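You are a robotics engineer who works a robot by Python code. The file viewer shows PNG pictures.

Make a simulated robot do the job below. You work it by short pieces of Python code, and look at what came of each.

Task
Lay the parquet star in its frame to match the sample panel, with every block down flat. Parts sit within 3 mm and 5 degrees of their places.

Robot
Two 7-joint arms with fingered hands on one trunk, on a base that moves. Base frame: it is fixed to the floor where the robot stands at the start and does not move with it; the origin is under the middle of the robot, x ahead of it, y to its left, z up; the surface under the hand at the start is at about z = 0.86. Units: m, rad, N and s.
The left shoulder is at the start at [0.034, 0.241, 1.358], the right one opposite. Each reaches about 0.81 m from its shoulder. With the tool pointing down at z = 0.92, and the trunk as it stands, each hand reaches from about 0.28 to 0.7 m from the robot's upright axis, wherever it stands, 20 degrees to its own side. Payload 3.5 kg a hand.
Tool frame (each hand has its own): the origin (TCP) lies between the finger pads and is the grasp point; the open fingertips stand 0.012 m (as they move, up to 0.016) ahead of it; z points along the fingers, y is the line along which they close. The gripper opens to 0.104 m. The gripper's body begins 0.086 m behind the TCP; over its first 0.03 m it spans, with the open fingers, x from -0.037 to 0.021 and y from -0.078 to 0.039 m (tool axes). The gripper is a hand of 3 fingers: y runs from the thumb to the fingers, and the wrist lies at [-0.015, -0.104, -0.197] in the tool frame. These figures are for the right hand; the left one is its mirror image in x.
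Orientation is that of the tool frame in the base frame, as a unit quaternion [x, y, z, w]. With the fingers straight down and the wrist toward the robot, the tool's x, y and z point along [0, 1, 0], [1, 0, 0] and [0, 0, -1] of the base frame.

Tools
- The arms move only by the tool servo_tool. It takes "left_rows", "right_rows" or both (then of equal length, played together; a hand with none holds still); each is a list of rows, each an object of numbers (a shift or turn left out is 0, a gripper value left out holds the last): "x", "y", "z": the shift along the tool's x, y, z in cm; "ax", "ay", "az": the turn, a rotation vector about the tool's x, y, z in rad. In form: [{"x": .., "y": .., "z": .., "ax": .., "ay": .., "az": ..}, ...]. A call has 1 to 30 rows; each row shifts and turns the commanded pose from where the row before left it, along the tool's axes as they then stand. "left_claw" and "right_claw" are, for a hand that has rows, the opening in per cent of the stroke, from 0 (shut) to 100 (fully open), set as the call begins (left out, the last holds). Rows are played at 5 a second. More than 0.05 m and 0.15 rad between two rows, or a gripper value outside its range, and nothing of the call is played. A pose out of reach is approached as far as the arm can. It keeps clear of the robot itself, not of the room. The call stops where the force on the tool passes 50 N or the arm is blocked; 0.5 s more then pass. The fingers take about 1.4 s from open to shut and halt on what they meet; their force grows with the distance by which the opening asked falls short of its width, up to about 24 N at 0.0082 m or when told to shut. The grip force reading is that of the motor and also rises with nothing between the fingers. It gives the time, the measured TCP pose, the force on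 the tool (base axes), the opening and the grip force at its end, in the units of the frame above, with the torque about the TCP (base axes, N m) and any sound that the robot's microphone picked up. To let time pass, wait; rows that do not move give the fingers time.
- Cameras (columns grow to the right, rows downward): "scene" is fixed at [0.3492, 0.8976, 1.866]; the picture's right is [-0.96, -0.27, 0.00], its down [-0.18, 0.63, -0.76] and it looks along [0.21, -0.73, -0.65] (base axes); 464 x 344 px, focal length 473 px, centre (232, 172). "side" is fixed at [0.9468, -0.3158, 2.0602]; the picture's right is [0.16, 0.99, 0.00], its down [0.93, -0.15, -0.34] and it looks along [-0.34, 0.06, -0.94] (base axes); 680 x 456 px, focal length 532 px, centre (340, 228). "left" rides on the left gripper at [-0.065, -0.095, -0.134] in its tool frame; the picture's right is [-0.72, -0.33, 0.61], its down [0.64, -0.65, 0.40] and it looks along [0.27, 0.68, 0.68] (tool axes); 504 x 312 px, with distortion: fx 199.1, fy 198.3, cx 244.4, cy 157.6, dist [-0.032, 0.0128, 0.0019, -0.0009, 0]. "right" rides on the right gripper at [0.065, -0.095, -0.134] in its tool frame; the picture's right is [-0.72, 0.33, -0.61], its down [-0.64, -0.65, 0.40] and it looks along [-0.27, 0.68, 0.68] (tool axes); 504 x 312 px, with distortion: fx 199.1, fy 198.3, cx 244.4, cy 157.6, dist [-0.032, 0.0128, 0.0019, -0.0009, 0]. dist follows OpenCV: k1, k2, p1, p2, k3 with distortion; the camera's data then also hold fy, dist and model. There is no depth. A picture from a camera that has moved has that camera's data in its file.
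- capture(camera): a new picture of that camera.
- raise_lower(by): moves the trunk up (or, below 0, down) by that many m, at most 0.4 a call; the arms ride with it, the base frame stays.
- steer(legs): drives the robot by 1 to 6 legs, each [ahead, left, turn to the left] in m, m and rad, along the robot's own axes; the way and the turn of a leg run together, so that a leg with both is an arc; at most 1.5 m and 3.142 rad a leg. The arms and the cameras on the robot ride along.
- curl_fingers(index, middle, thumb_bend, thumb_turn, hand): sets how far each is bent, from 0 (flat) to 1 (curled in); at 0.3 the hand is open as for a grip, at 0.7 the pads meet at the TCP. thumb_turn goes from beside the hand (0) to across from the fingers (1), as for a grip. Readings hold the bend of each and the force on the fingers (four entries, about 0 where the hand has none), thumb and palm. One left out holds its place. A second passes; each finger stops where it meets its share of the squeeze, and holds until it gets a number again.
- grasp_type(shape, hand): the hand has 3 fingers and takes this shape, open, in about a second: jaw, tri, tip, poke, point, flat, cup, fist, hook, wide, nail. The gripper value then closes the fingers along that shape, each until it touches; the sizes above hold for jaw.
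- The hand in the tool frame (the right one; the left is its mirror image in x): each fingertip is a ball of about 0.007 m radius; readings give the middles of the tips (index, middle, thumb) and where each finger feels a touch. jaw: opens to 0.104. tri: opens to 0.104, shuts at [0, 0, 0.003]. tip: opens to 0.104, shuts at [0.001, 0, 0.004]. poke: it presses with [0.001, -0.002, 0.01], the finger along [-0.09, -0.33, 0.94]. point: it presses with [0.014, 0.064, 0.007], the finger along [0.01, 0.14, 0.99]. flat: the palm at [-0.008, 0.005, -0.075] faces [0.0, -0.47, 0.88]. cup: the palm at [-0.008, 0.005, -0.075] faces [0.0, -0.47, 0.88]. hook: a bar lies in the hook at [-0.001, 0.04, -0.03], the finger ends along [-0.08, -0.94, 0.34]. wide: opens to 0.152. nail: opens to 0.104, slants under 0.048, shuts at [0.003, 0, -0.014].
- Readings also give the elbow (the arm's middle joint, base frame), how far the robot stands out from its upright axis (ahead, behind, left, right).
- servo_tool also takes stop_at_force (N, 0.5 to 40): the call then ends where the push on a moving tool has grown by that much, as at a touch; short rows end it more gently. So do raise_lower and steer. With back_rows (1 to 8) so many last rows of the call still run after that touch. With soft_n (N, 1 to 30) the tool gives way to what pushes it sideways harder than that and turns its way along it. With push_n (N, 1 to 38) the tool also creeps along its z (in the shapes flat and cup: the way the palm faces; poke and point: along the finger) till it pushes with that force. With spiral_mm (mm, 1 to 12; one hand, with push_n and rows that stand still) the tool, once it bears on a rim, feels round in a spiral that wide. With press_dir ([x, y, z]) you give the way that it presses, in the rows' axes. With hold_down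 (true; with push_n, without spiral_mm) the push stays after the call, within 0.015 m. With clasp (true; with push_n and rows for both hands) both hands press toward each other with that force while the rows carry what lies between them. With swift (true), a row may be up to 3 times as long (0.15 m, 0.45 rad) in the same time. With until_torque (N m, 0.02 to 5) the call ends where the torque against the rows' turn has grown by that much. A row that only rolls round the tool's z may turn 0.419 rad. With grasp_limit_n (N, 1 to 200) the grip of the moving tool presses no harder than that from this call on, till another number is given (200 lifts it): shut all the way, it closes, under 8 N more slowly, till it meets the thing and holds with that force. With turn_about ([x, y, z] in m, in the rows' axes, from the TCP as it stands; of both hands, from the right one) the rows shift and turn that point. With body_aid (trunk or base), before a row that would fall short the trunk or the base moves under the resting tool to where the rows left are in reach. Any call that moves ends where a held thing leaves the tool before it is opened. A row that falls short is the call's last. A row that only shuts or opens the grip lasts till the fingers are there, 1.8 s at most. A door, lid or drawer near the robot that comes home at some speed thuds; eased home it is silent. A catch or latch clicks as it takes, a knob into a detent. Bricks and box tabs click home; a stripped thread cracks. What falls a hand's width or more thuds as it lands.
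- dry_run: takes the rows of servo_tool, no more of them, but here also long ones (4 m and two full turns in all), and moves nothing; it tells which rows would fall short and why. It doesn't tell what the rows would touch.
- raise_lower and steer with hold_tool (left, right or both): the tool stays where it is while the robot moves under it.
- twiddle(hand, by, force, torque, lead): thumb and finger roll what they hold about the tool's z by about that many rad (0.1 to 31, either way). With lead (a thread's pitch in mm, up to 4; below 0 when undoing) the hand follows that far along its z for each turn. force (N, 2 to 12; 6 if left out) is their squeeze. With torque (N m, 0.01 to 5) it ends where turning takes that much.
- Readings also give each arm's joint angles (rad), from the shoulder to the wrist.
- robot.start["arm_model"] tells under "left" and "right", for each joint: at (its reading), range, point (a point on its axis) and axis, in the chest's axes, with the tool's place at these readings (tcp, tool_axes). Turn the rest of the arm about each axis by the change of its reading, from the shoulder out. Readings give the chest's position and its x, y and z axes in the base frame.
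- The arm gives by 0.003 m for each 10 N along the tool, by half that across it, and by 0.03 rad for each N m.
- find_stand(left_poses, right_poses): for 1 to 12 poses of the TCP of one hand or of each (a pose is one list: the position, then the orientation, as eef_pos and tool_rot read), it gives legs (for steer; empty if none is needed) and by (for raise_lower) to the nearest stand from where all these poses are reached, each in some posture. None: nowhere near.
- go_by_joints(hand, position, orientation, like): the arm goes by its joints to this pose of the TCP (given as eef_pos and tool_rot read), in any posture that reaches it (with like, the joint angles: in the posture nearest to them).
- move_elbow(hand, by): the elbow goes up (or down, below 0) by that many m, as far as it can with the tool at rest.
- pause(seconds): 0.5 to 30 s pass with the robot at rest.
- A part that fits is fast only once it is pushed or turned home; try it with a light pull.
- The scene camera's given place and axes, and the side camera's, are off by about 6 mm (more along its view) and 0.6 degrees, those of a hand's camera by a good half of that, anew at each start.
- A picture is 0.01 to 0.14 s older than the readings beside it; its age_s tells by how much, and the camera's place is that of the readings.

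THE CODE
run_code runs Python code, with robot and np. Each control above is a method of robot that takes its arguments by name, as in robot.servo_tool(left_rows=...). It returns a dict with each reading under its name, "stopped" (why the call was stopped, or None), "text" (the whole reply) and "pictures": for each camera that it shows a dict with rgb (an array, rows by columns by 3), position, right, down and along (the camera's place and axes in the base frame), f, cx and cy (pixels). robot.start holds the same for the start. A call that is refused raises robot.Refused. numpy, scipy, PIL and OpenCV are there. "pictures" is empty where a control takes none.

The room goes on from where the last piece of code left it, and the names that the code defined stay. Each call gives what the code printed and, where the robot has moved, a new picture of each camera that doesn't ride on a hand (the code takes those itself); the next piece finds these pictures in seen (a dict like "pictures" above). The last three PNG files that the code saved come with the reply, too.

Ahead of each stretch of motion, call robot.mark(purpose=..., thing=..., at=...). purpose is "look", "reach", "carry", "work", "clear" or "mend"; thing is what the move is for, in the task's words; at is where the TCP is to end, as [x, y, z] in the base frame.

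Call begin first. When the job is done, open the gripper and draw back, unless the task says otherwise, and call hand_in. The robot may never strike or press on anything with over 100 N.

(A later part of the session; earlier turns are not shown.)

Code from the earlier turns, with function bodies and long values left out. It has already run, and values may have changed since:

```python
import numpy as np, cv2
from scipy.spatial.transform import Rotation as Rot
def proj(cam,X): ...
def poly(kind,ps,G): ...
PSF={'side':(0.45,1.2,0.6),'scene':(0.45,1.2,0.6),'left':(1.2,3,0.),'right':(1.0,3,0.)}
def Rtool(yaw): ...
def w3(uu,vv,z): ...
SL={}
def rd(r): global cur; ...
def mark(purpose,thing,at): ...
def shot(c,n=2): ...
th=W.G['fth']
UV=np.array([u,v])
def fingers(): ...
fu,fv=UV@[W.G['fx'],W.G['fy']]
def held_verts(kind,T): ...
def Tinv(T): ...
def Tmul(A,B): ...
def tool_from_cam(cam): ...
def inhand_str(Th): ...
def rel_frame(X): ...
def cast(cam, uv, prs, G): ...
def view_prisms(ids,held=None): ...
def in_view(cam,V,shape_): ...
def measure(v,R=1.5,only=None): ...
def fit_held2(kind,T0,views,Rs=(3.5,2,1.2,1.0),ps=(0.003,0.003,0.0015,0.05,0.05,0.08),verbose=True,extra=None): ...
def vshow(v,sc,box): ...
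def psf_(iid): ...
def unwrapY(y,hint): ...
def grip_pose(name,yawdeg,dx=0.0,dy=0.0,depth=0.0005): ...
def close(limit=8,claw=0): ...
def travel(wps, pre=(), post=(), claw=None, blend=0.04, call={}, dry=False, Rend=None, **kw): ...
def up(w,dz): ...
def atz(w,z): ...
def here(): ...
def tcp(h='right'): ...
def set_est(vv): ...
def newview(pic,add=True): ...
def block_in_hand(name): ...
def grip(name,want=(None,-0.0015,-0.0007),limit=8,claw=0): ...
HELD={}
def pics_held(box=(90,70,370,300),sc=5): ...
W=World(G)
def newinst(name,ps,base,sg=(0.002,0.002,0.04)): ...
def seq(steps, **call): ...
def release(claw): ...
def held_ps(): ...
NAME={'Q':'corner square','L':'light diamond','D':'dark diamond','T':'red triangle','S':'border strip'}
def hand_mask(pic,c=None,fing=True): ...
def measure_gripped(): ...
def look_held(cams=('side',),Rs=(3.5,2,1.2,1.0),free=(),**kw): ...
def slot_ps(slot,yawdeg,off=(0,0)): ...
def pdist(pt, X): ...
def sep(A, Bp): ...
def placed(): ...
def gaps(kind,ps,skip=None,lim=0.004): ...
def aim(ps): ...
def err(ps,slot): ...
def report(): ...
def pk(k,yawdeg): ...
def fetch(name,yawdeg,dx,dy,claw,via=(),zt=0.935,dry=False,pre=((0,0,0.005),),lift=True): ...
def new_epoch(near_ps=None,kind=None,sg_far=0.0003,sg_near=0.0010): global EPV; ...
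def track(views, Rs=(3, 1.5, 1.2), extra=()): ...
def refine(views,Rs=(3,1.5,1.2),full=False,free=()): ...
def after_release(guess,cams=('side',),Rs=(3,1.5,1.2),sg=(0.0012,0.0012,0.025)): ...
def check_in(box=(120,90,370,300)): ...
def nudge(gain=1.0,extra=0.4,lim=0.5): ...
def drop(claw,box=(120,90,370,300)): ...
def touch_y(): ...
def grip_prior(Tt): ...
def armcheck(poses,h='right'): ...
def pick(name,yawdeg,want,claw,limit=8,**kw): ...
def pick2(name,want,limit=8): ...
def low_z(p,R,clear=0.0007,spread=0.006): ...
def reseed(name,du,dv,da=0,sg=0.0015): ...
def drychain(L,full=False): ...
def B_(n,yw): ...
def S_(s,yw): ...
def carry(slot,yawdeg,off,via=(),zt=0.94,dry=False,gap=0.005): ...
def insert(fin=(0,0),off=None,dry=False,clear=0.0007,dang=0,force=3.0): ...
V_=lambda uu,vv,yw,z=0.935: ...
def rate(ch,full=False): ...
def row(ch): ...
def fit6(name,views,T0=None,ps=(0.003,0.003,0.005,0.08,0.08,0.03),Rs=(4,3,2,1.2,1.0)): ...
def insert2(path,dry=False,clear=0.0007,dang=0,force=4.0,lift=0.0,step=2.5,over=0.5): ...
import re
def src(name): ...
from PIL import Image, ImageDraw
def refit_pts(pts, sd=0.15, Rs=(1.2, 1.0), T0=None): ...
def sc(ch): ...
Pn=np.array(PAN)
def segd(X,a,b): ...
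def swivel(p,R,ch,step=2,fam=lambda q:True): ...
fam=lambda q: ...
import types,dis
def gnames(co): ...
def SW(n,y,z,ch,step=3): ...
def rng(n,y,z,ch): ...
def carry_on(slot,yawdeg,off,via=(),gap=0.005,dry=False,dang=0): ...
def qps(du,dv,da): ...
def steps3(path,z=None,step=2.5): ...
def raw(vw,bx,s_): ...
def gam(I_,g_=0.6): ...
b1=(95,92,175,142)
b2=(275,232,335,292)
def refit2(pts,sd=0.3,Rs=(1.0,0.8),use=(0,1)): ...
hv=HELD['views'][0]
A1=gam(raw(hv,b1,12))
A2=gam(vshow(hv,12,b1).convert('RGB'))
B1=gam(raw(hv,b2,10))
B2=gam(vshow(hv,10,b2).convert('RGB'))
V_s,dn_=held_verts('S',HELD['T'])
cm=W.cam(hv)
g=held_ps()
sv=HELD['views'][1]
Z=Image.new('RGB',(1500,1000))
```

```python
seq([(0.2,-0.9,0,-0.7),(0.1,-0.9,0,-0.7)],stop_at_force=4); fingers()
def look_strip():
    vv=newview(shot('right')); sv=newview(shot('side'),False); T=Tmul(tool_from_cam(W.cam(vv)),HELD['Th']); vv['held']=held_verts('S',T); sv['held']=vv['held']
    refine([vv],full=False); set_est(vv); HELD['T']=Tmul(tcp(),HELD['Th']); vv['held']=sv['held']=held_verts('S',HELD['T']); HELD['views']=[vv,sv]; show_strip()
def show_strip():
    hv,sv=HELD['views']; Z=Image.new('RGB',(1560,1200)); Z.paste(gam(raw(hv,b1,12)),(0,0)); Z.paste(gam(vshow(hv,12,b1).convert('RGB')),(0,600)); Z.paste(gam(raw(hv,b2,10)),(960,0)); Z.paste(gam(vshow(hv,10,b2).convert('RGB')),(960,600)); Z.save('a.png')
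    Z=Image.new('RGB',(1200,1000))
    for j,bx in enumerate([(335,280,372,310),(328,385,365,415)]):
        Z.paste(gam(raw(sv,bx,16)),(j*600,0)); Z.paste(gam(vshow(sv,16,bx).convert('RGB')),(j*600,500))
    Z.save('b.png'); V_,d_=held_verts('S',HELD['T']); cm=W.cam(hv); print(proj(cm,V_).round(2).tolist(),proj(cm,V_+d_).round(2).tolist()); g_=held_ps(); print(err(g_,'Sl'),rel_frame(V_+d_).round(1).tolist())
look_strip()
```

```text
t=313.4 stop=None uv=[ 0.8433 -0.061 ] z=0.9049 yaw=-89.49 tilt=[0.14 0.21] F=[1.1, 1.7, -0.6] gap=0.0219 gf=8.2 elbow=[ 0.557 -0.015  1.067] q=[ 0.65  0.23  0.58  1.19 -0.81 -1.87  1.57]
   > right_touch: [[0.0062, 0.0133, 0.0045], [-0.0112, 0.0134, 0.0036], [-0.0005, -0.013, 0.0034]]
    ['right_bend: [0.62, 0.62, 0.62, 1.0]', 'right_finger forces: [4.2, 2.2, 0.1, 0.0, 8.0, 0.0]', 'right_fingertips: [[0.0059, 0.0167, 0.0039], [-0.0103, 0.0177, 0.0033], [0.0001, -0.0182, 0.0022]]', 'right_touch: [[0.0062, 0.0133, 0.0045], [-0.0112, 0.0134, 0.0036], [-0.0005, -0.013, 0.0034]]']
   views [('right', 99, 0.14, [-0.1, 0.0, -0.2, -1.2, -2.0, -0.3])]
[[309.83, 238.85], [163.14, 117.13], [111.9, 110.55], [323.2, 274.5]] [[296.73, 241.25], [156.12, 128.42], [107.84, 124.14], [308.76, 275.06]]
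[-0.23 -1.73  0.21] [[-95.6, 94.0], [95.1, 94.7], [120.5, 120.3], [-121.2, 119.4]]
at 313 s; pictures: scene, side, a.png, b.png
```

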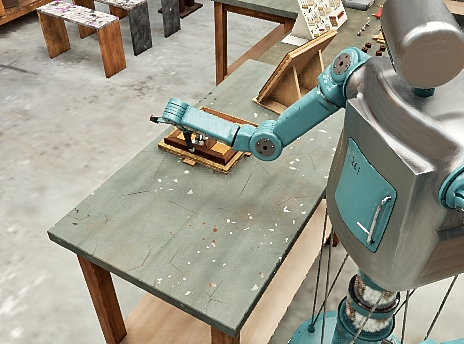

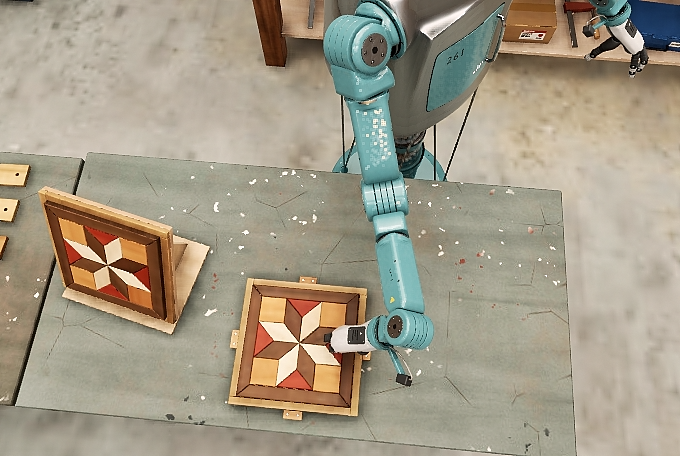

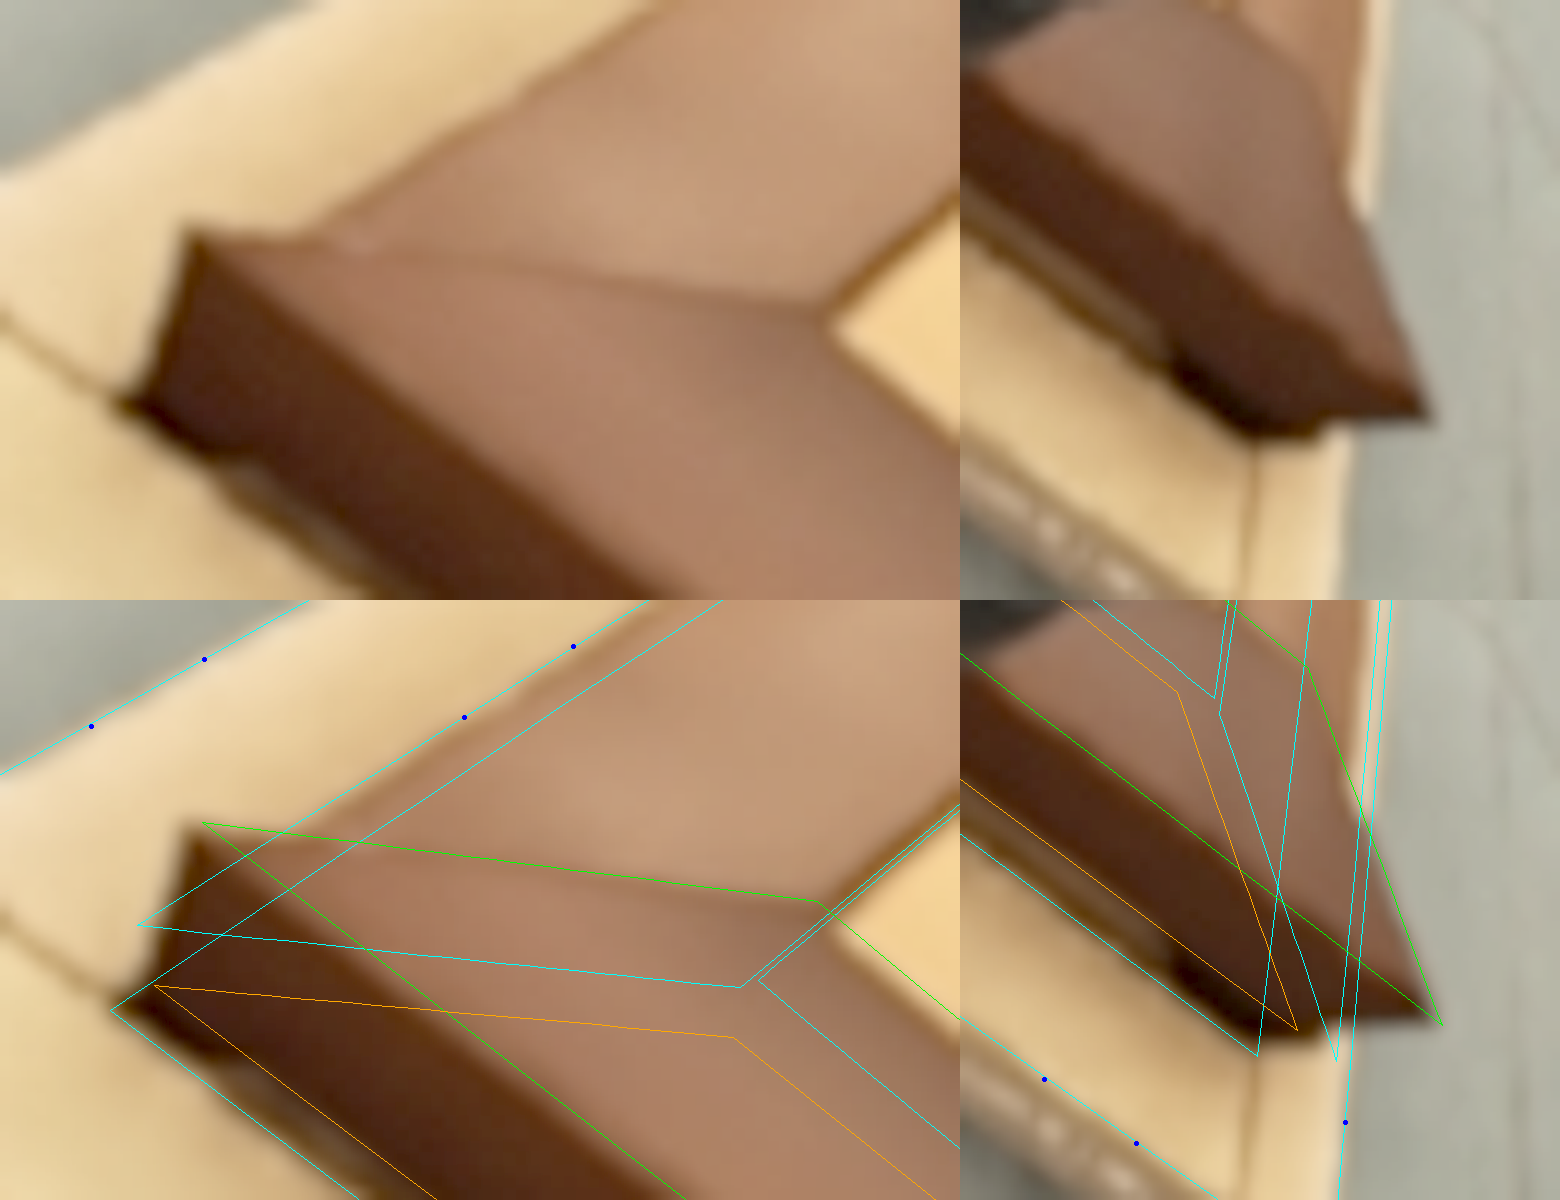

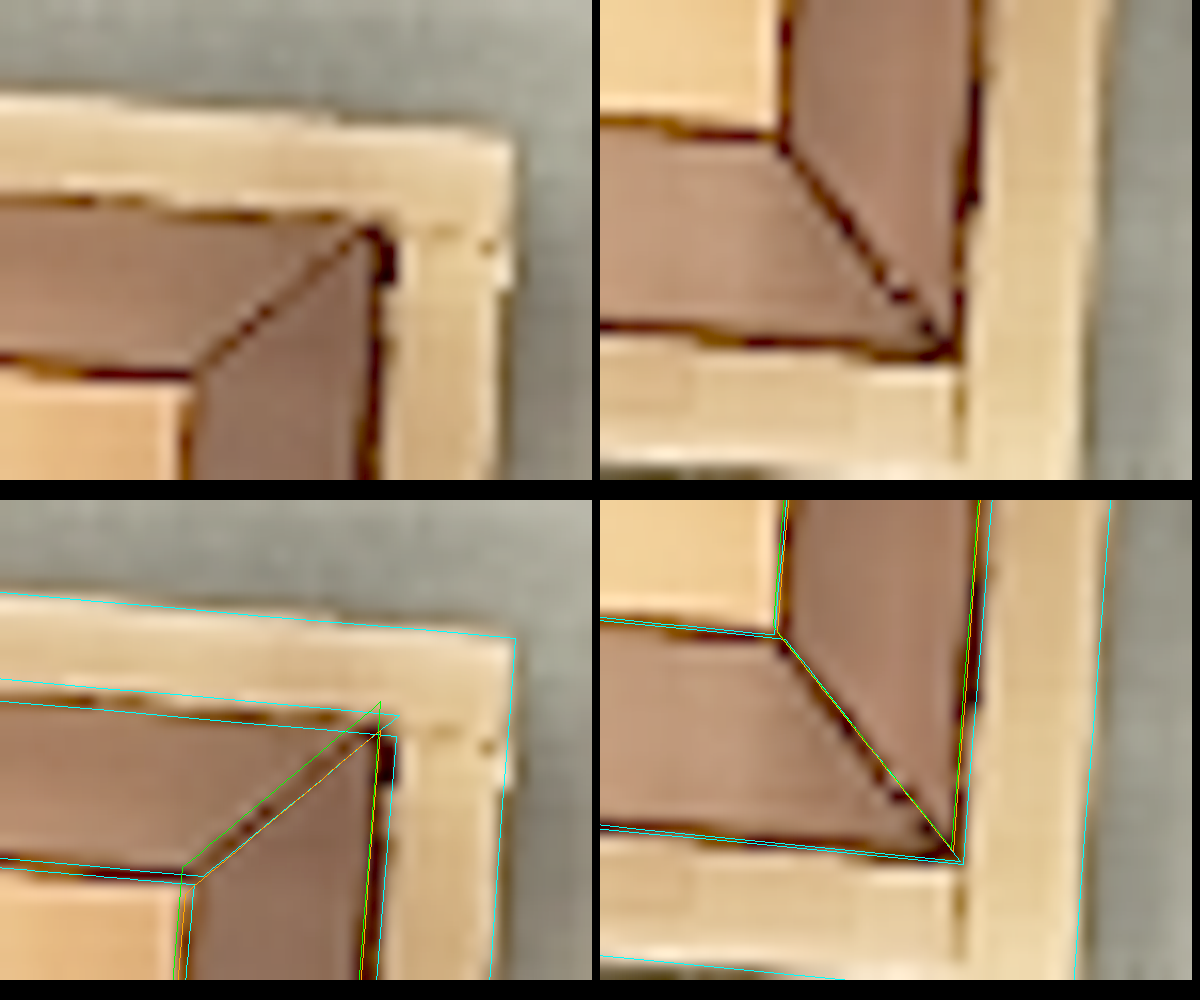

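```python
new_epoch(slot_ps('Sl',-90,(0,-1)),'S')
g0=slot_ps('Sl',-90,(-0.2,-0.6)); mark('clear',NAME['S'],tcp()[0]+[0,0,0.04]); r=release(32); print([l for l in cur['text'].split('\n') if 'sound' in l.lower() or 'hear' in l.lower()])
k=after_release(g0); report(); pics_held((40,40,400,312),4)
```

```text
t=314.6 stop=None uv=[ 0.8434 -0.0625] z=0.9053 yaw=-89.37 tilt=[0.04 0.34] F=[-0.7, -0.6, 0.0] gap=0.0317 gf=0.0 elbow=[ 0.558 -0.014  1.065] q=[ 0.65  0.23  0.58  1.2  -0.81 -1.87  1.57]
    ['right_bend: [0.57, 0.58, 0.58, 1.0]', 'right_finger forces: [0.0, 0.1, 0.0, 0.0, 0.1, 0.0]', 'right_fingertips: [[0.0076, 0.0239, 0.0041], [-0.0115, 0.0229, 0.0025], [-0.0011, -0.0235, 0.0035]]']
[]
   views [('right', 153, 0.12, [-0.5, 0.0, -0.0, -3.2, -3.1, -0.1]), ('side', 153, 0.16, '')]
   laid S1 [ 0.45 -0.06  0.01] drop shift [0.65 0.54 0.01] sd [0.18 0.07 0.04]
   S2 Sr [-0.46 -1.47 -0.09] {'Sn': 2.9, 'Qnr': 0.8, 'd5': 1.7, 'Tr': 0.6, 'Qfr': 0.9, 'Sf': 1.4}
   S4 Sn [-1.45  0.8  -0.04] {'Sr': 2.9, 'Qnr': 1.1, 'Tn': 0.8, 'd3': 1.7, 'Qnl': 1.6, 'Sl': 1.4}
   Q2 Qnr [-0.78 -0.9   0.43] {'Sr': 0.8, 'Sn': 1.1, 'd4': -0.3, 'd5': 0.5, 'Tr': 1.4, 'Tn': 1.5}
   D2 d4 [-0.23  0.25  2.66] {'Qnr': -0.3, 'd5': 0.5, 'd6': 0.4, 'd7': 2.7, 'Tn': -0.1, 'd3': -4.9, 'd1': 1.1, 'd2': -0.7}
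   L4 d5 [-0.43 -0.62 -0.2 ] {'Sr': 1.7, 'Qnr': 0.5, 'd4': 0.5, 'Tr': 0.9, 'd6': -4.6, 'd7': -0.1, 'd0': 0.4, 'd3': 0.7, 'd1': 0.9, 'd2': 1.5}
   T3 Tr [-0.68 -1.36  0.16] {'Sr': 0.6, 'Qnr': 1.4, 'd5': 0.9, 'd6': -0.2, 'Qfr': 0.3}
   D3 d6 [-2.52 -0.26  3.37] {'d4': 0.4, 'd5': -4.6, 'Tr': -0.2, 'Qfr': -1.4, 'd7': 0.4, 'd0': 2.7, 'd3': -0.6}
   Q3 Qfr [-1.54 -1.15 -0.38] {'Sr': 0.9, 'Tr': 0.3, 'd6': -1.4, 'd7': 0.9, 'Sf': 1.9}
   L3 d7 [-1.5  -0.67  0.  ] {'d4': 2.7, 'd5': -0.1, 'd6': 0.4, 'Qfr': 0.9, 'd0': -1.9, 'Tf': 1.7, 'Sf': 2.2, 'd3': 2.7, 'd1': 0.7, 'd2': 1.3}
   D1 d0 [-0.74 -2.81  0.26] {'d5': 0.4, 'd6': 2.7, 'd7': -1.9, 'Qfl': 2.4, 'Tf': -2.3, 'Sf': 1.9, 'd3': 2.1, 'd1': 1.5, 'd2': 2.9}
   Q1 Qfl [ 0.32 -0.89  0.25] {'d0': 2.4, 'Tf': -0.2, 'Sf': 0.5, 'd1': 0.7, 'Tl': 0.9, 'Sl': 1.3}
   T2 Tf [-1.38  0.72  0.12] {'d7': 1.7, 'd0': -2.3, 'Qfl': -0.2, 'Sf': 1.9}
   S3 Sf [ 0.12 -0.74 -0.26] {'Sr': 1.4, 'Qfr': 1.9, 'd7': 2.2, 'd0': 1.9, 'Qfl': 0.5, 'Tf': 1.9, 'Sl': 1.2}
   T1 Tn [-1.14 -1.1  -0.39] {'Sn': 0.8, 'Qnr': 1.5, 'd4': -0.1, 'd3': 0.4, 'Qnl': 1.7}
   L2 d3 [-1.48 -0.79 -2.64] {'Sn': 1.7, 'd4': -4.9, 'd5': 0.7, 'd6': -0.6, 'd7': 2.7, 'd0': 2.1, 'Tn': 0.4, 'd2': 2.4, 'Qnl': -1.5}
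   L1 d1 [-0.41 -0.91 -0.62] {'d4': 1.1, 'd5': 0.9, 'd7': 0.7, 'd0': 1.5, 'Qfl': 0.7, 'd2': -0.5, 'Tl': 0.5, 'Sl': 1.9}
   D4 d2 [ 0.42  0.36 -1.47] {'d4': -0.7, 'd5': 1.5, 'd7': 1.3, 'd0': 2.9, 'd3': 2.4, 'd1': -0.5, 'Tl': -0.7, 'Qnl': 1.1, 'Sl': -0.1}
   T4 Tl [ 0.45 -0.44 -0.59] {'Qfl': 0.9, 'd1': 0.5, 'd2': -0.7, 'Qnl': 2.4, 'Sl': 0.7}
   Q4 Qnl [-0.37 -0.61  0.09] {'Sn': 1.6, 'Tn': 1.7, 'd3': -1.5, 'd2': 1.1, 'Tl': 2.4, 'Sl': 1.1}
   S1 Sl [ 0.45 -0.06  0.01] {'Sn': 1.4, 'Qfl': 1.3, 'Sf': 1.2, 'd1': 1.9, 'd2': -0.1, 'Tl': 0.7, 'Qnl': 1.1}
at 315 s; pictures: scene, side, a.png, b.png
```

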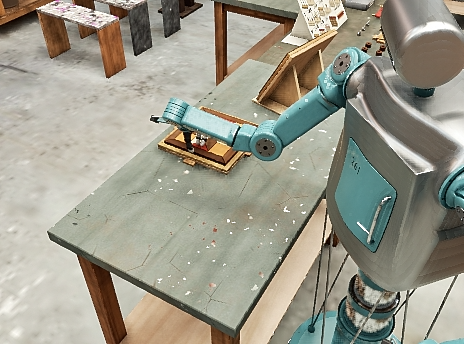

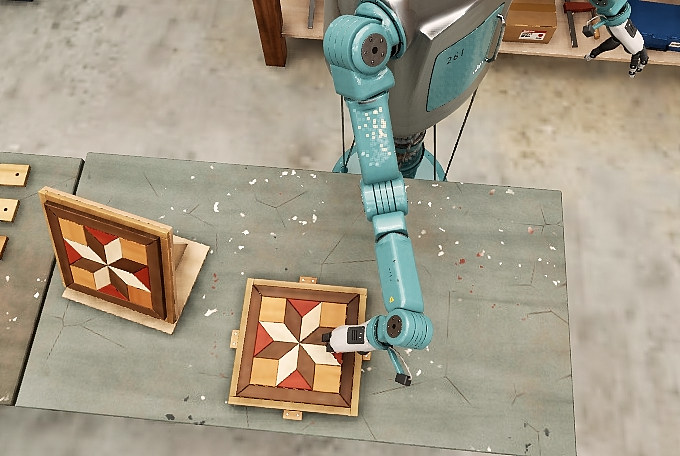

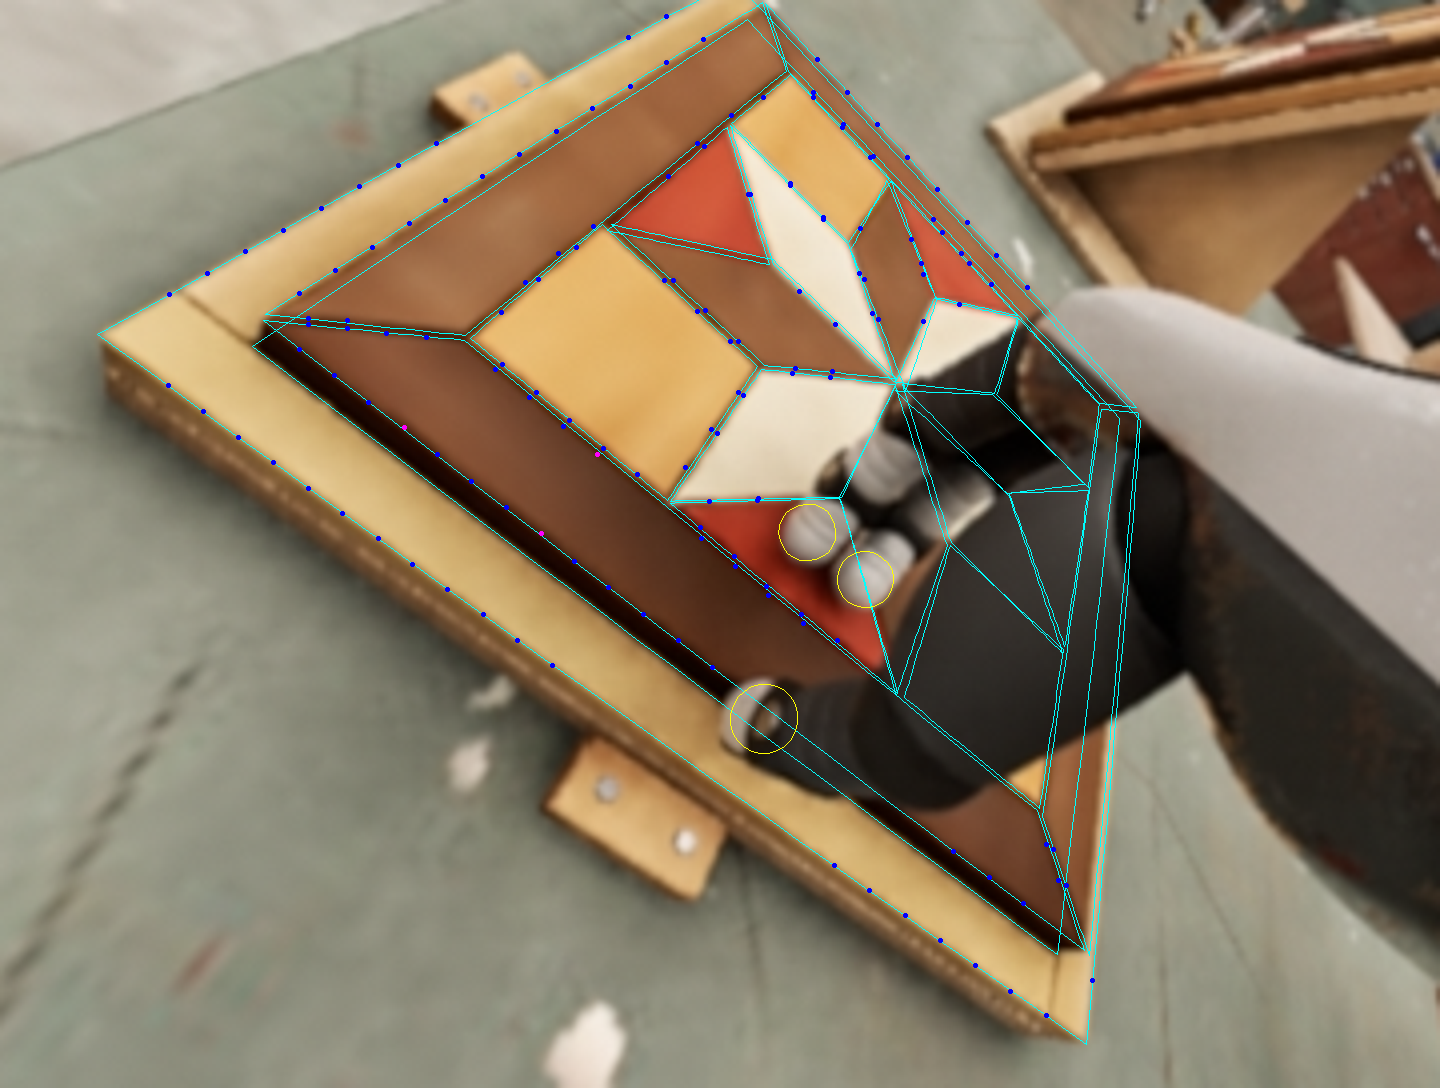

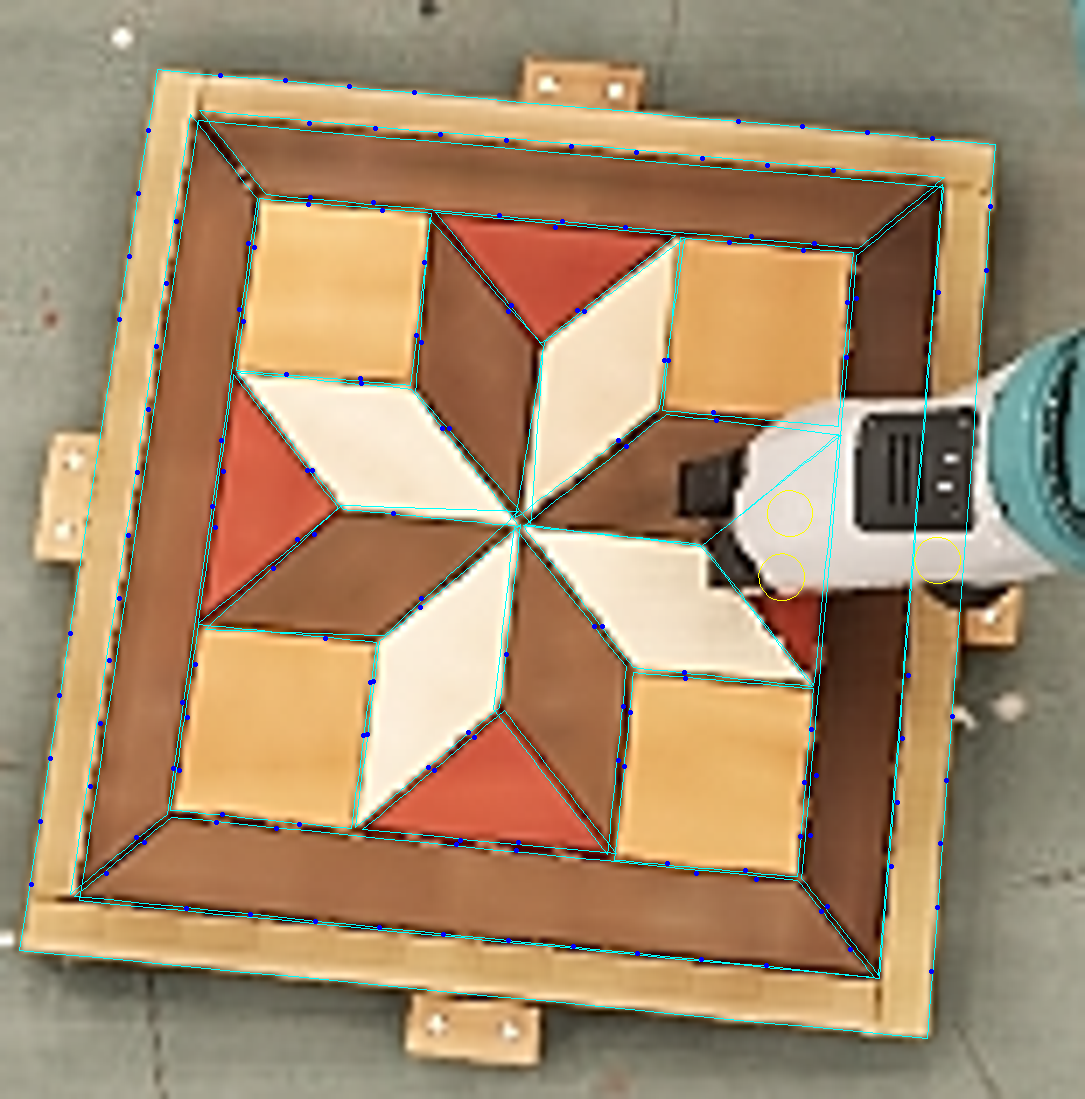

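```python
print({k_:(round(float(x_),5) if np.isscalar(x_) else x_) for k_,x_ in W.G.items()}); print(PSF)
hv=HELD['views'][0]; print(hv.keys(), hv['pic'].keys(), type(W.cam(hv)), W.cam(hv).keys() if isinstance(W.cam(hv),dict) else None)
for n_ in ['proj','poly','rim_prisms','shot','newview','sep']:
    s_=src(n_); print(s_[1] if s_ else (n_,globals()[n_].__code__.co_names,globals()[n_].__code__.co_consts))
print(np.abs(hv['pic']['img']-hv['pic']['rgb']).max(), hv['pic']['img'].max(), hv['mask'].dtype, hv['mask'].mean())
for kd in 'SQTD': print(kd,(poly(kd,np.zeros(3),W.G)*1000).round(2).tolist())
```

```text
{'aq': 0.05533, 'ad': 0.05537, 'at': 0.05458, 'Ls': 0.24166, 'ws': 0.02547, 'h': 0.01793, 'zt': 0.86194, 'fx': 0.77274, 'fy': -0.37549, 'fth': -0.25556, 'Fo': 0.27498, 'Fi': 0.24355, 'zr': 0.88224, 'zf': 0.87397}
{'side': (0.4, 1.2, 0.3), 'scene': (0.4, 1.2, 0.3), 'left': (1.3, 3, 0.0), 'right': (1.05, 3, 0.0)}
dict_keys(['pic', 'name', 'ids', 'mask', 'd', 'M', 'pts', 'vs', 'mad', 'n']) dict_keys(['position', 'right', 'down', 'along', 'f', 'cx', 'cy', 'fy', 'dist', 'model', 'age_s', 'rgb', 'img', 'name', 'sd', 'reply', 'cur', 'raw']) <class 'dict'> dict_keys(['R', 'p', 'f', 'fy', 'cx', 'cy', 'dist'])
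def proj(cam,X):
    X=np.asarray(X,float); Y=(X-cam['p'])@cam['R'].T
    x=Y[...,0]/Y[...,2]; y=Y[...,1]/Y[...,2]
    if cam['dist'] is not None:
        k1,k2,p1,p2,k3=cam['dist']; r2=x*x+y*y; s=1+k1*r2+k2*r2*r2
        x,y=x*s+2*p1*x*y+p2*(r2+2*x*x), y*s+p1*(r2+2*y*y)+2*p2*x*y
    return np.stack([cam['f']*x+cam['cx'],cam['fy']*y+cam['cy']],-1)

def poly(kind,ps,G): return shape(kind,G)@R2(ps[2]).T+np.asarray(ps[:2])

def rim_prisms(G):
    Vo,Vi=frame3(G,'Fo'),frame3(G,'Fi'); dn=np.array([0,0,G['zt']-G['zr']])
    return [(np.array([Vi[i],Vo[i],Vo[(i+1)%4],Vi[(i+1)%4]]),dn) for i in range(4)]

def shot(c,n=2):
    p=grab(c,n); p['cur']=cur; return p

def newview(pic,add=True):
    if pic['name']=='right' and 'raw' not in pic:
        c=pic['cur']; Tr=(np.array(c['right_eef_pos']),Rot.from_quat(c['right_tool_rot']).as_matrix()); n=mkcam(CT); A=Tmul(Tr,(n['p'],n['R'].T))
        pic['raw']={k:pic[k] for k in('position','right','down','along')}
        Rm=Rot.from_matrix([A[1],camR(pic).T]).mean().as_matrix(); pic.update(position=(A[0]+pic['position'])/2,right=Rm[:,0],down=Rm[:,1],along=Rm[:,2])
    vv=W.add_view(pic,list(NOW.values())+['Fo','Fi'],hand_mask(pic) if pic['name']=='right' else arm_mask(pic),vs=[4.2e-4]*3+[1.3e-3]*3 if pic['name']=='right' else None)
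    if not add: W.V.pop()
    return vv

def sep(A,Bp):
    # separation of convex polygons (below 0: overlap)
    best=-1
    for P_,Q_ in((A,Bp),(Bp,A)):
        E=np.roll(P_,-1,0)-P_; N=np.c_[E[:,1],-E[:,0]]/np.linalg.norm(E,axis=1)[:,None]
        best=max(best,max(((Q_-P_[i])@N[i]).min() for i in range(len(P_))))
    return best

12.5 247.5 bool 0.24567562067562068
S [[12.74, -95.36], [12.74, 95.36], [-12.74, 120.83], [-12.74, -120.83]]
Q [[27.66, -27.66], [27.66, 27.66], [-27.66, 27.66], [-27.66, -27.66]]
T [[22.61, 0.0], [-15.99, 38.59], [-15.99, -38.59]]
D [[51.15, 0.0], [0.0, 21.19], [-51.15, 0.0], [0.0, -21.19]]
at 315 s; pictures: none, as the robot has not moved
```

```python
code=r'''
from scipy.special import ndtr
import scipy.sparse as _sp
import cv2 as _cv2
def inset(P,d):
    E=np.roll(P,-1,0)-P; N=np.c_[E[:,1],-E[:,0]]/np.linalg.norm(E,axis=1)[:,None]; c=(N*P).sum(1)-d
    return np.array([np.linalg.solve(np.array([N[i-1],N[i]]),[c[i-1],c[i]]) for i in range(len(P))])
def nominal():
    a=56.; r=a/np.sqrt(2); H=a+r; out={}
    base={'Q':np.array([[28,-28],[28,28],[-28,28],[-28,-28.]]),'D':np.array([[a*np.cos(np.pi/8),0],[0,a*np.sin(np.pi/8)],[-a*np.cos(np.pi/8),0],[0,-a*np.sin(np.pi/8)]]),
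          'T':np.array([[r-16.402,0],[-16.402,r],[-16.402,-r]]),'S':np.array([[13,-H],[13,H],[-13,H+26],[-13,-H-26]])}
    base['L']=base['D']
    for s,(kd,du,dv,an) in SL.items():
        Rr=np.array([[np.cos(an),-np.sin(an)],[np.sin(an),np.cos(an)]]); c=np.array([du,dv])*1000
        out[s]=dict(c=c,full=base[kd]@Rr.T+c,loc=inset(base[kd],0.3)@Rr.T,kind=kd)
    return out
NOM=nominal(); NS=list(NOM)
def joints_():
    J=[]
    for i,s in enumerate(NS):
        P=NOM[s]['full']
        for a in range(len(P)):
            p0,p1=P[a],P[(a+1)%len(P)]; L=np.linalg.norm(p1-p0); t=(p1-p0)/L; n=np.array([t[1],-t[0]])
            for j,s2 in enumerate(NS):
                if j<=i: continue
                Q=NOM[s2]['full']
                for b in range(len(Q)):
                    q0,q1=Q[b],Q[(b+1)%len(Q)]
                    if abs((q0-p0)@n)<0.1 and abs((q1-p0)@n)<0.1:
                        lo,hi=max(0,min((q0-p0)@t,(q1-p0)@t)),min(L,max((q0-p0)@t,(q1-p0)@t))
                        if hi-lo>5: J.append(dict(i=i,j=j,a=a,b=b,p=p0+t*lo,t=t,n=n,L=hi-lo))
    return J
JN=joints_()
def back(cam,px,z):
    x=(px[:,0]-cam['cx'])/cam['f']; y=(px[:,1]-cam['cy'])/cam['fy']
    if cam['dist'] is not None:
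        k1,k2,p1,p2,k3=cam['dist']; x0,y0=x.copy(),y.copy()
        for _ in range(10):
            r2=x*x+y*y; s=1+k1*r2+k2*r2*r2; x,y=(x0-2*p1*x*y-p2*(r2+2*x*x))/s,(y0-p1*(r2+2*y*y)-2*p2*x*y)/s
    D=np.c_[x,y,np.ones(len(x))]@cam['R']; return D
def onplane(p,D,z):
    X=p+D*((z-p[2])/D[:,2])[:,None]; return (X[:,:2]@UV.T-[fu,fv])*1000
def camx(cam,x):
    return cam['p']+x[:3]/1000, Rot.from_rotvec(x[3:6]/1000).as_matrix()
def pose_poly(s,x):
    a=np.radians(x[2]); return NOM[s]['loc']@np.array([[np.cos(a),np.sin(a)],[-np.sin(a),np.cos(a)]])+NOM[s]['c']+x[:2]
def esf(d,ps):
    return (1+ps[2])*ndtr(d/ps[0])-ps[2]*ndtr(d/np.hypot(ps[0],ps[1]))
def prep(vv,gamma=1.0,maxmm=2.6):
    cam=W.cam(vv); img=np.asarray(vv['pic']['img'],float); H_,W_=img.shape[:2]; img=255*(img/255.)**gamma
    yy,xx=np.mgrid[0:H_,0:W_]; px=np.c_[xx.ravel(),yy.ravel()].astype(float); D=back(cam,px,0); ok=(D[:,2]<-0.2)&~vv['mask'].ravel()
    px,D=px[ok],D[ok]; zt=W.G['zf']+W.G['h']; X=onplane(cam['p'],D,zt); k=np.abs(X).max(1)<175; px,D,X=px[k],D[k],X[k]
    I=img[px[:,1].astype(int),px[:,0].astype(int)]; Xx=onplane(cam['p'],back(cam,px+[1,0],0),zt)-X; Xy=onplane(cam['p'],back(cam,px+[0,1],0),zt)-X
    sg=PSF[vv['name']][0]; wp=2.3*sg+1.1; out=[]
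    def dist_edges(P,skip,Y,k):
        E=np.roll(P,-1,0)-P; N=np.c_[E[:,1],-E[:,0]]/np.linalg.norm(E,axis=1)[:,None]; ok=np.ones(len(Y),bool)
        for e in range(len(P)):
            if e!=skip: ok&=-((Y-P[e])@N[e])>np.hypot(Xx[k]@N[e],Xy[k]@N[e])*(wp*0.8)+1.8
        return ok
    for q,Jn in enumerate(JN):
        s=(X-Jn['p'])@Jn['n']; t=(X-Jn['p'])@Jn['t']; m=np.hypot(Xx@Jn['n'],Xy@Jn['n'])
        k=np.where((np.abs(s)<wp*m+2.4)&(t>3)&(t<Jn['L']-3)&(m<maxmm))[0]
        if len(k)<15: continue
        k=k[dist_edges(NOM[NS[Jn['i']]]['full'],Jn['a'],X[k],k)&dist_edges(NOM[NS[Jn['j']]]['full'],Jn['b'],X[k],k)]
        if len(k)<15: continue
        nseg=1 if vv['name']!='right' else max(1,int(round(np.ptp(t[k])/22)))
        ed=np.linspace(t[k].min()-1e-6,t[k].max()+1e-6,nseg+1)
        for g in range(nseg):
            kk=k[(t[k]>ed[g])&(t[k]<=ed[g+1])]; sp=s[kk]/m[kk]
            if len(kk)<15 or (s[kk]>1.2+sg*m[kk]*1.5).sum()<3 or (s[kk]<-1.5-sg*m[kk]*1.5).sum()<3: continue
            out.append(dict(q=q,D=D[kk],I=I[kk],m=m[kk],t=(t[kk]-t[kk].mean())/20,px=px[kk],z=zt))
    # frame: outer top edge of the rim
    Xr=onplane(cam['p'],D,W.G['zr']); Fo=W.G['Fo']*500; cp=(UV@cam['p'][:2]-[fu,fv])*1000
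    for n in np.array([[1,0],[0,1],[-1,0],[0,-1.]]):
        tt=np.array([-n[1],n[0]]); s=Xr@n-Fo; t=Xr@tt; m=np.hypot(Xx@n,Xy@n)
        hid=max(0,Fo-cp@n)*(zt-W.G['zr'])/(cam['p'][2]-zt)
        for lo in list(np.arange(-125,-25,25))+list(np.arange(25,125,25)):
            k=np.where((np.abs(s)<wp*m+0.8)&(t>lo)&(t<lo+25)&(m<maxmm))[0]
            if len(k)<15 or (wp*m[k].mean()*1.6+0.8>15.7-hid) or (s[k]>sg*m[k]*1.5).sum()<3 or (s[k]<-sg*m[k]*1.5).sum()<3: continue
            out.append(dict(q=None,n=n,Fo=Fo,D=D[k],I=I[k],m=m[k],t=(t[k]-t[k].mean())/20,px=px[k],z=W.G['zr'],front=cp@n>Fo))
    return dict(vv=vv,cam=cam,seg=out,name=vv['name'])
def segres(g,cam,xv,Pi,Pj,ps,full=False):
    p,Rr=camx(cam,xv); X=onplane(p,g['D']@Rr.T,g['z']); ps=(ps[0]*np.exp(xv[8]),)+tuple(ps[1:])
    if g['q'] is None:
        E1=esf(-(X@g['n']-g['Fo']-xv[9])/g['m'],ps); w1,w2=E1,1-E1
    else:
        Jn=JN[g['q']]; w=[]
        for P,e in((Pi,Jn['a']),(Pj,Jn['b'])):
            t=P[(e+1)%len(P)]-P[e]; n=np.array([t[1],-t[0]])/np.linalg.norm(t); w.append(esf(-((X-P[e])@n+xv[6])/g['m'],ps))
        G=1-w[0]-w[1]; w1,w2=w[0]+G*xv[7]/2,w[1]+G*xv[7]/2
    A=np.c_[w1,w2,w1*g['t'],w2*g['t']]; c=np.linalg.solve(A.T@A+np.diag([1e-6,1e-6,1e-2,1e-2]),A.T@g['I']); r=A@c-g['I']
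    return (r,A@c) if full else r.ravel()
def overlap_res(x,allow=0.0):
    P=[pose_poly(s,x[3*i:3*i+3]) for i,s in enumerate(NS)]; r=[]
    for Jn in JN:
        for A,e,B,f in((P[Jn['i']],Jn['a'],P[Jn['j']],Jn['b']),(P[Jn['j']],Jn['b'],P[Jn['i']],Jn['a'])):
            t=A[(e+1)%len(A)]-A[e]; L=np.linalg.norm(t); t=t/L; n=np.array([t[1],-t[0]])
            for q in(B[f],B[(f+1)%len(B)]):
                r.append(min(0,(q-A[e])@n+allow) if -2<(q-A[e])@t<L+2 else 0.)
    for i,s in enumerate(NS):
        if s[0]=='S': r+=list(np.minimum(0,121.9-np.abs(P[i])).ravel())
    return np.array(r)
def fitall(VS,x0=None,iters=12,sd_ov=0.05,verbose=True,sp=(2.5,2.5,3.0),c0=0.35):
    nb=3*len(NS); nv=10; x=np.zeros(nb+nv*len(VS)); pr=np.zeros_like(x); ps_=np.zeros_like(x); ps_[:nb]=np.tile(sp,len(NS))
    if x0 is not None: x[:nb]=x0[:nb]
    for k,V_ in enumerate(VS):
        o=nb+nv*k; pr[o+6:o+8]=c0,0.25; x[o:o+nv]=pr[o:o+nv]
        ps_[o:o+nv]=([0.7]*3+[3]*3 if V_['name']=='right' else [0.5,0.5,1.0,0.05,0.05,0.5])+[0.3,0.15,0.3,0.3]
    for it in range(iters):
        H=np.diag(1/ps_**2); b=(x-pr)/ps_**2; P=[pose_poly(s,x[3*i:3*i+3]) for i,s in enumerate(NS)]; st=[]
        for k,V_ in enumerate(VS):
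            o=nb+nv*k; xv=x[o:o+nv]; psf=PSF[V_['name']]; RS=[]
            for g in V_['seg']:
                Jn=JN[g['q']] if g['q'] is not None else None; Pi,Pj=(P[Jn['i']],P[Jn['j']]) if Jn else (None,None)
                r=segres(g,V_['cam'],xv,Pi,Pj,psf); cols=[]; idx=[]
                for c in range(nv):
                    e=np.zeros(nv); e[c]=1e-3; cols.append((segres(g,V_['cam'],xv+e,Pi,Pj,psf)-r)/1e-3); idx.append(o+c)
                if Jn:
                    for w_,bi in enumerate((Jn['i'],Jn['j'])):
                        for c in range(3):
                            e=np.zeros(3); e[c]=1e-3; Pn_=pose_poly(NS[bi],x[3*bi:3*bi+3]+e)
                            cols.append((segres(g,V_['cam'],xv,Pn_ if w_==0 else Pi,Pn_ if w_ else Pj,psf)-r)/1e-3); idx.append(3*bi+c)
                Jm=np.array(cols).T; rms=np.sqrt((r**2).mean()); g['rms']=rms; RS.append(rms)
                w=1/(rms**2+2.0**2)/(10 if V_['name']=='right' else 5)*V_.get('w',1)
                if g['q'] is None and g['front']: w*=0.3
                H[np.ix_(idx,idx)]+=w*Jm.T@Jm; b[idx]+=w*Jm.T@r
            st.append(np.median(RS))
        if sd_ov:
            dx=np.zeros_like(x)
            for inner in range(25):
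                y=x+dx; r=overlap_res(y[:nb]); act=r<0
                if inner%1==0: Jm=np.array([(overlap_res(y[:nb]+1e-4*e,0.01)-overlap_res(y[:nb],0.01))/1e-4 if False else (overlap_res(y[:nb]+1e-4*e,-0.02)-overlap_res(y[:nb],-0.02))/1e-4 for e in np.eye(nb)]).T
                H2=H.copy(); b2=b+H@dx; so=max(sd_ov,0.6*0.6**it); H2[:nb,:nb]+=Jm[act].T@Jm[act]/so**2; b2[:nb]+=Jm[act].T@r[act]/so**2
                d=-np.linalg.solve(H2,b2); dx+=d*(0.6 if inner else 1)
                if np.abs(d[:nb]).max()<0.02 or inner>=5: break
        else: dx=-np.linalg.solve(H,b); H2=H
        x=x+dx*min(1,1.0/max(np.abs(dx[:nb]).max(),1e-9))
    sd=np.sqrt(np.diag(np.linalg.inv(H)))
    if verbose:
        for k,V_ in enumerate(VS): print(V_['name'],len(V_['seg']),'rms %.1f'%st[k],x[nb+nv*k:nb+nv*k+nv].round(2).tolist())
        for i,s in enumerate(NS): print('%4s'%s,x[3*i:3*i+3].round(2),'|%.2f|'%np.hypot(*x[3*i:3*i+2]),'sd',sd[3*i:3*i+3].round(2))
        print('worst overlap %.2f'%overlap_res(x[:nb]).min(),'last step %.2f'%np.abs(dx[:nb]).max())
    return x
'''
open('lib18.py','w').write(code)
clash=[n_ for n_ in re.findall(r'^def (\w+)',code,re.M)+['NOM','NS','JN'] if n_ in globals()]; print('clash',clash)
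if not clash:
    exec(code); print(len(JN))
    import time; t0=time.time()
    VH1=newview(shot('right',4)); refine([VH1],full=False); VS1=newview(shot('side',6))
    PV=[prep(VH1),prep(VS1)]; XA=fitall(PV,iters=8); print(time.time()-t0)
```

```text
clash ['esf']
at 315 s; pictures: none, as the robot has not moved
```

```python
code=code.replace('esf(','esf2('); open('lib18.py','w').write(code)
exec(code); print(len(JN))
import time; t0=time.time()
VH1=newview(shot('right',4)); refine([VH1],full=False); VS1=newview(shot('side',6))
PV=[prep(VH1),prep(VS1)]; XA=fitall(PV,iters=8); print(time.time()-t0)
```

```text
40
   views [('right', 156, 0.12, [-0.4, 0.0, -0.0, -3.2, -3.2, -0.0])]
right 50 rms 6.1 [-1.09, 0.18, 1.25, 3.29, -1.79, 0.64, -0.03, -0.1, -0.14, -0.05]
side 69 rms 17.1 [1.0, 0.76, -2.6, 0.0, -0.01, 0.13, 0.12, 0.09, -0.29, -0.43]
  Sf [-0.05 -0.96 -0.35] |0.96| sd [0.08 0.1  0.04]
  Tf [-0.8  -0.84 -0.02] |1.16| sd [0.06 0.09 0.11]
  Sl [-0.14 -0.53 -0.23] |0.55| sd [0.14 0.09 0.07]
  Tl [ 0.06 -0.77 -0.27] |0.77| sd [0.15 0.07 0.15]
  Sn [-0.65 -0.78 -0.  ] |1.02| sd [0.08 0.19 0.06]
  Tn [-0.13 -0.7  -0.23] |0.71| sd [0.07 0.13 0.14]
  Sr [-1.03 -0.67  0.  ] |1.23| sd [0.3  0.08 0.05]
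  Tr [-0.32 -0.49  0.28] |0.59| sd [0.13 0.07 0.14]
 Qfl [ 0.16 -1.04 -0.09] |1.05| sd [0.06 0.05 0.07]
 Qnl [-0.06 -0.91  0.17] |0.91| sd [0.07 0.07 0.15]
 Qnr [-0.35 -0.7   0.34] |0.79| sd [0.07 0.06 0.13]
 Qfr [-1.22 -0.43 -0.41] |1.29| sd [0.07 0.07 0.12]
  d0 [-1.49 -1.48  0.05] |2.10| sd [0.13 0.08 0.12]
  d1 [-0.36 -0.8  -0.33] |0.88| sd [0.05 0.07 0.07]
  d2 [ 0.23 -0.17 -0.3 ] |0.28| sd [0.21 0.35 0.53]
  d3 [-0.85 -0.91 -0.24] |1.25| sd [0.09 0.05 0.09]
  d4 [ 0.76 -0.41 -0.11] |0.86| sd [0.17 0.12 0.21]
  d5 [-0.5  -0.94  0.02] |1.06| sd [0.06 0.09 0.08]
  d6 [-1.13  0.47  0.01] |1.22| sd [0.09 0.18 0.17]
  d7 [-0.67 -0.84  0.05] |1.08| sd [0.08 0.05 0.07]
worst overlap -0.10 last step 0.13
31.931512355804443
at 315 s; pictures: none, as the robot has not moved
```

```python
from scipy.ndimage import binary_dilation
mk_=binary_dilation(VH1['mask'],iterations=6); cm0=W.cam(VH1); Tt=tool_from_cam(cm0); Crel=Tmul(Tinv(Tt),(cm0['p'],cm0['R'].T))
PT=np.array([Jn['p']+Jn['t']*Jn['L']*f_ for Jn in JN for f_ in(0.25,0.5,0.75)]); NN=np.repeat([Jn['n'] for Jn in JN],3,0)
to3=lambda A_:np.array([w3(fu+a_/1000,fv+b_/1000,0.8919) for a_,b_ in A_]); X3=to3(PT); X3n=to3(PT+NN)
res=[]
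for yw in (-90,-75,-60,-45,-30):
  for z_ in (0.95,0.98,1.01,1.04):
    for uu in np.arange(0.62,0.86,0.02):
      for vv_ in np.arange(-0.26,0.0,0.02):
        C=Tmul((w3(uu,vv_,z_),Rtool(th+np.radians(yw))),Crel); cm=dict(cm0,p=C[0],R=C[1].T)
        if (((X3-C[0])@C[1])[:,2]<0.02).any(): continue
        q_=proj(cm,X3); ok=(q_[:,0]>5)&(q_[:,0]<499)&(q_[:,1]>5)&(q_[:,1]<307); ii=np.clip(q_.round().astype(int),0,[503,311]); ok&=~mk_[ii[:,1],ii[:,0]]
        sc_=np.linalg.norm(proj(cm,X3n)-q_,axis=1); res.append((ok.mean(),(ok*np.minimum(sc_,1.2)).mean(),yw,z_,round(uu,2),round(vv_,2)))
res=np.array(res)
for yw in (-90,-75,-60,-45,-30):
    r_=res[res[:,2]==yw]; print(r_[np.argsort(-(r_[:,1]+r_[:,0]*1.0))[:3]].round(2).tolist())
```

```text
[[0.97, 0.78, -90.0, 0.95, 0.74, -0.1], [0.92, 0.82, -90.0, 0.98, 0.72, -0.14], [0.92, 0.82, -90.0, 0.95, 0.72, -0.12]]
[[0.97, 0.78, -75.0, 0.95, 0.7, -0.12], [0.93, 0.8, -75.0, 0.95, 0.68, -0.14], [0.91, 0.82, -75.0, 0.95, 0.72, -0.16]]
[[0.92, 0.79, -60.0, 0.95, 0.7, -0.18], [0.95, 0.76, -60.0, 0.95, 0.68, -0.16], [0.93, 0.77, -60.0, 0.98, 0.72, -0.18]]
[[0.95, 0.82, -45.0, 1.01, 0.78, -0.22], [0.98, 0.77, -45.0, 0.98, 0.72, -0.2], [0.97, 0.78, -45.0, 1.04, 0.78, -0.22]]
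[[0.98, 0.81, -30.0, 1.01, 0.8, -0.22], [0.92, 0.85, -30.0, 0.98, 0.8, -0.24], [0.94, 0.82, -30.0, 1.01, 0.8, -0.24]]
at 315 s; pictures: none, as the robot has not moved
```

```python
mark('clear','parquet star',w3(0.72,-0.125,0.965))
r=travel([atz(here(),0.94),V_(0.72,-0.125,-84,0.965)],pre=[(0,0,0.005)],claw=45)
VH2=newview(shot('right',4)); refine([VH2],full=False); VS2=newview(shot('side',6)); VC2=newview(shot('scene',6))
raw(VH2,(0,0,400,312),4).save('a.png'); raw(VS2,(225,268,380,425),7).save('b.png')
```

```text
Traceback (most recent call last):
  File "code210", line 2, in <module>
    r=travel([atz(here(),0.94),V_(0.72,-0.125,-84,0.965)],pre=[(0,0,0.005)],claw=45)
  File "code63", line 19, in armcheck
    d=min(PT.query(a+(b-a)*np.linspace(0,1,8)[:,None])[0].min()-r for a,b,r in arm_caps(c)[:-1])
  File "code63", line 19, in <genexpr>
    d=min(PT.query(a+(b-a)*np.linspace(0,1,8)[:,None])[0].min()-r for a,b,r in arm_caps(c)[:-1])
          ^^^^^^^^
AttributeError: 'numpy.ndarray' object has no attribute 'query'
at 315 s; pictures: scene, side
```

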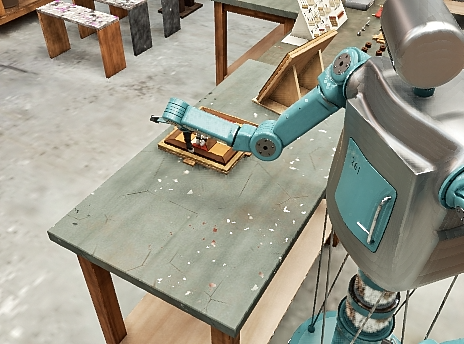

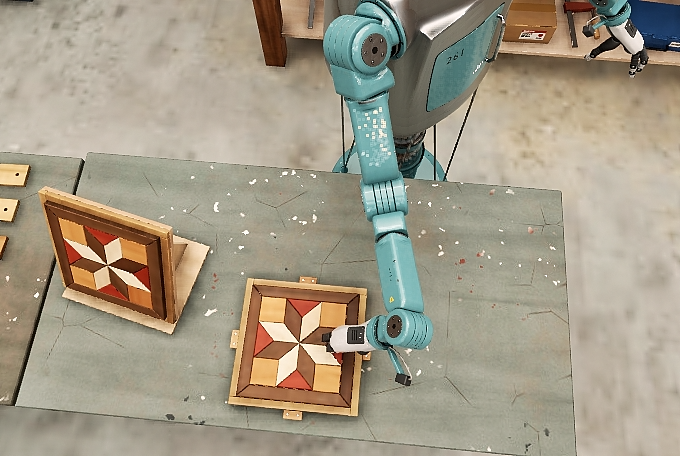

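```python
from scipy.spatial import cKDTree
PT=cKDTree(Pn)
mine={'NN','X3','X3n','C','res','Tt','Crel','cm','cm0','mk_','to3','ok','ii','q_','yw','uu','r_','code','PV','XA','t0','hv','sv','Z','A1','A2','B1','B2','b1','b2','raw','gam','d','ms','dz','dy','zl','p','R','pA','pB','R1','psA','ps','hov','via','dm','st','st2','tot','last','JJ','ch','ch17','SW','rng','qps','p0','R0','PS_','S__','V_s','dn_','clash','kd','s_','n_','time','j','l','bx','inspect','re','types','dis'}
for nm_,f_ in list(globals().items()):
    if isinstance(f_,types.FunctionType):
        hit=gnames(f_.__code__)&mine
        if hit: print(nm_,hit)
travel([atz(here(),0.94),V_(0.72,-0.125,-84,0.965)],pre=[(0,0,0.005)],dry=True)
```

```text
dr {'st'}
src {'re'}
gnames {'dis', 'types'}
steps3 {'qps'}
show_strip {'raw', 'b1', 'gam', 'b2'}
NOT MOVED: 7 every row is in reach elbow min z 1.017 panel 0.244 ik err 0.0001 elbow end [ 0.46 -0.01  1.02]
at 315 s; pictures: scene, side
```

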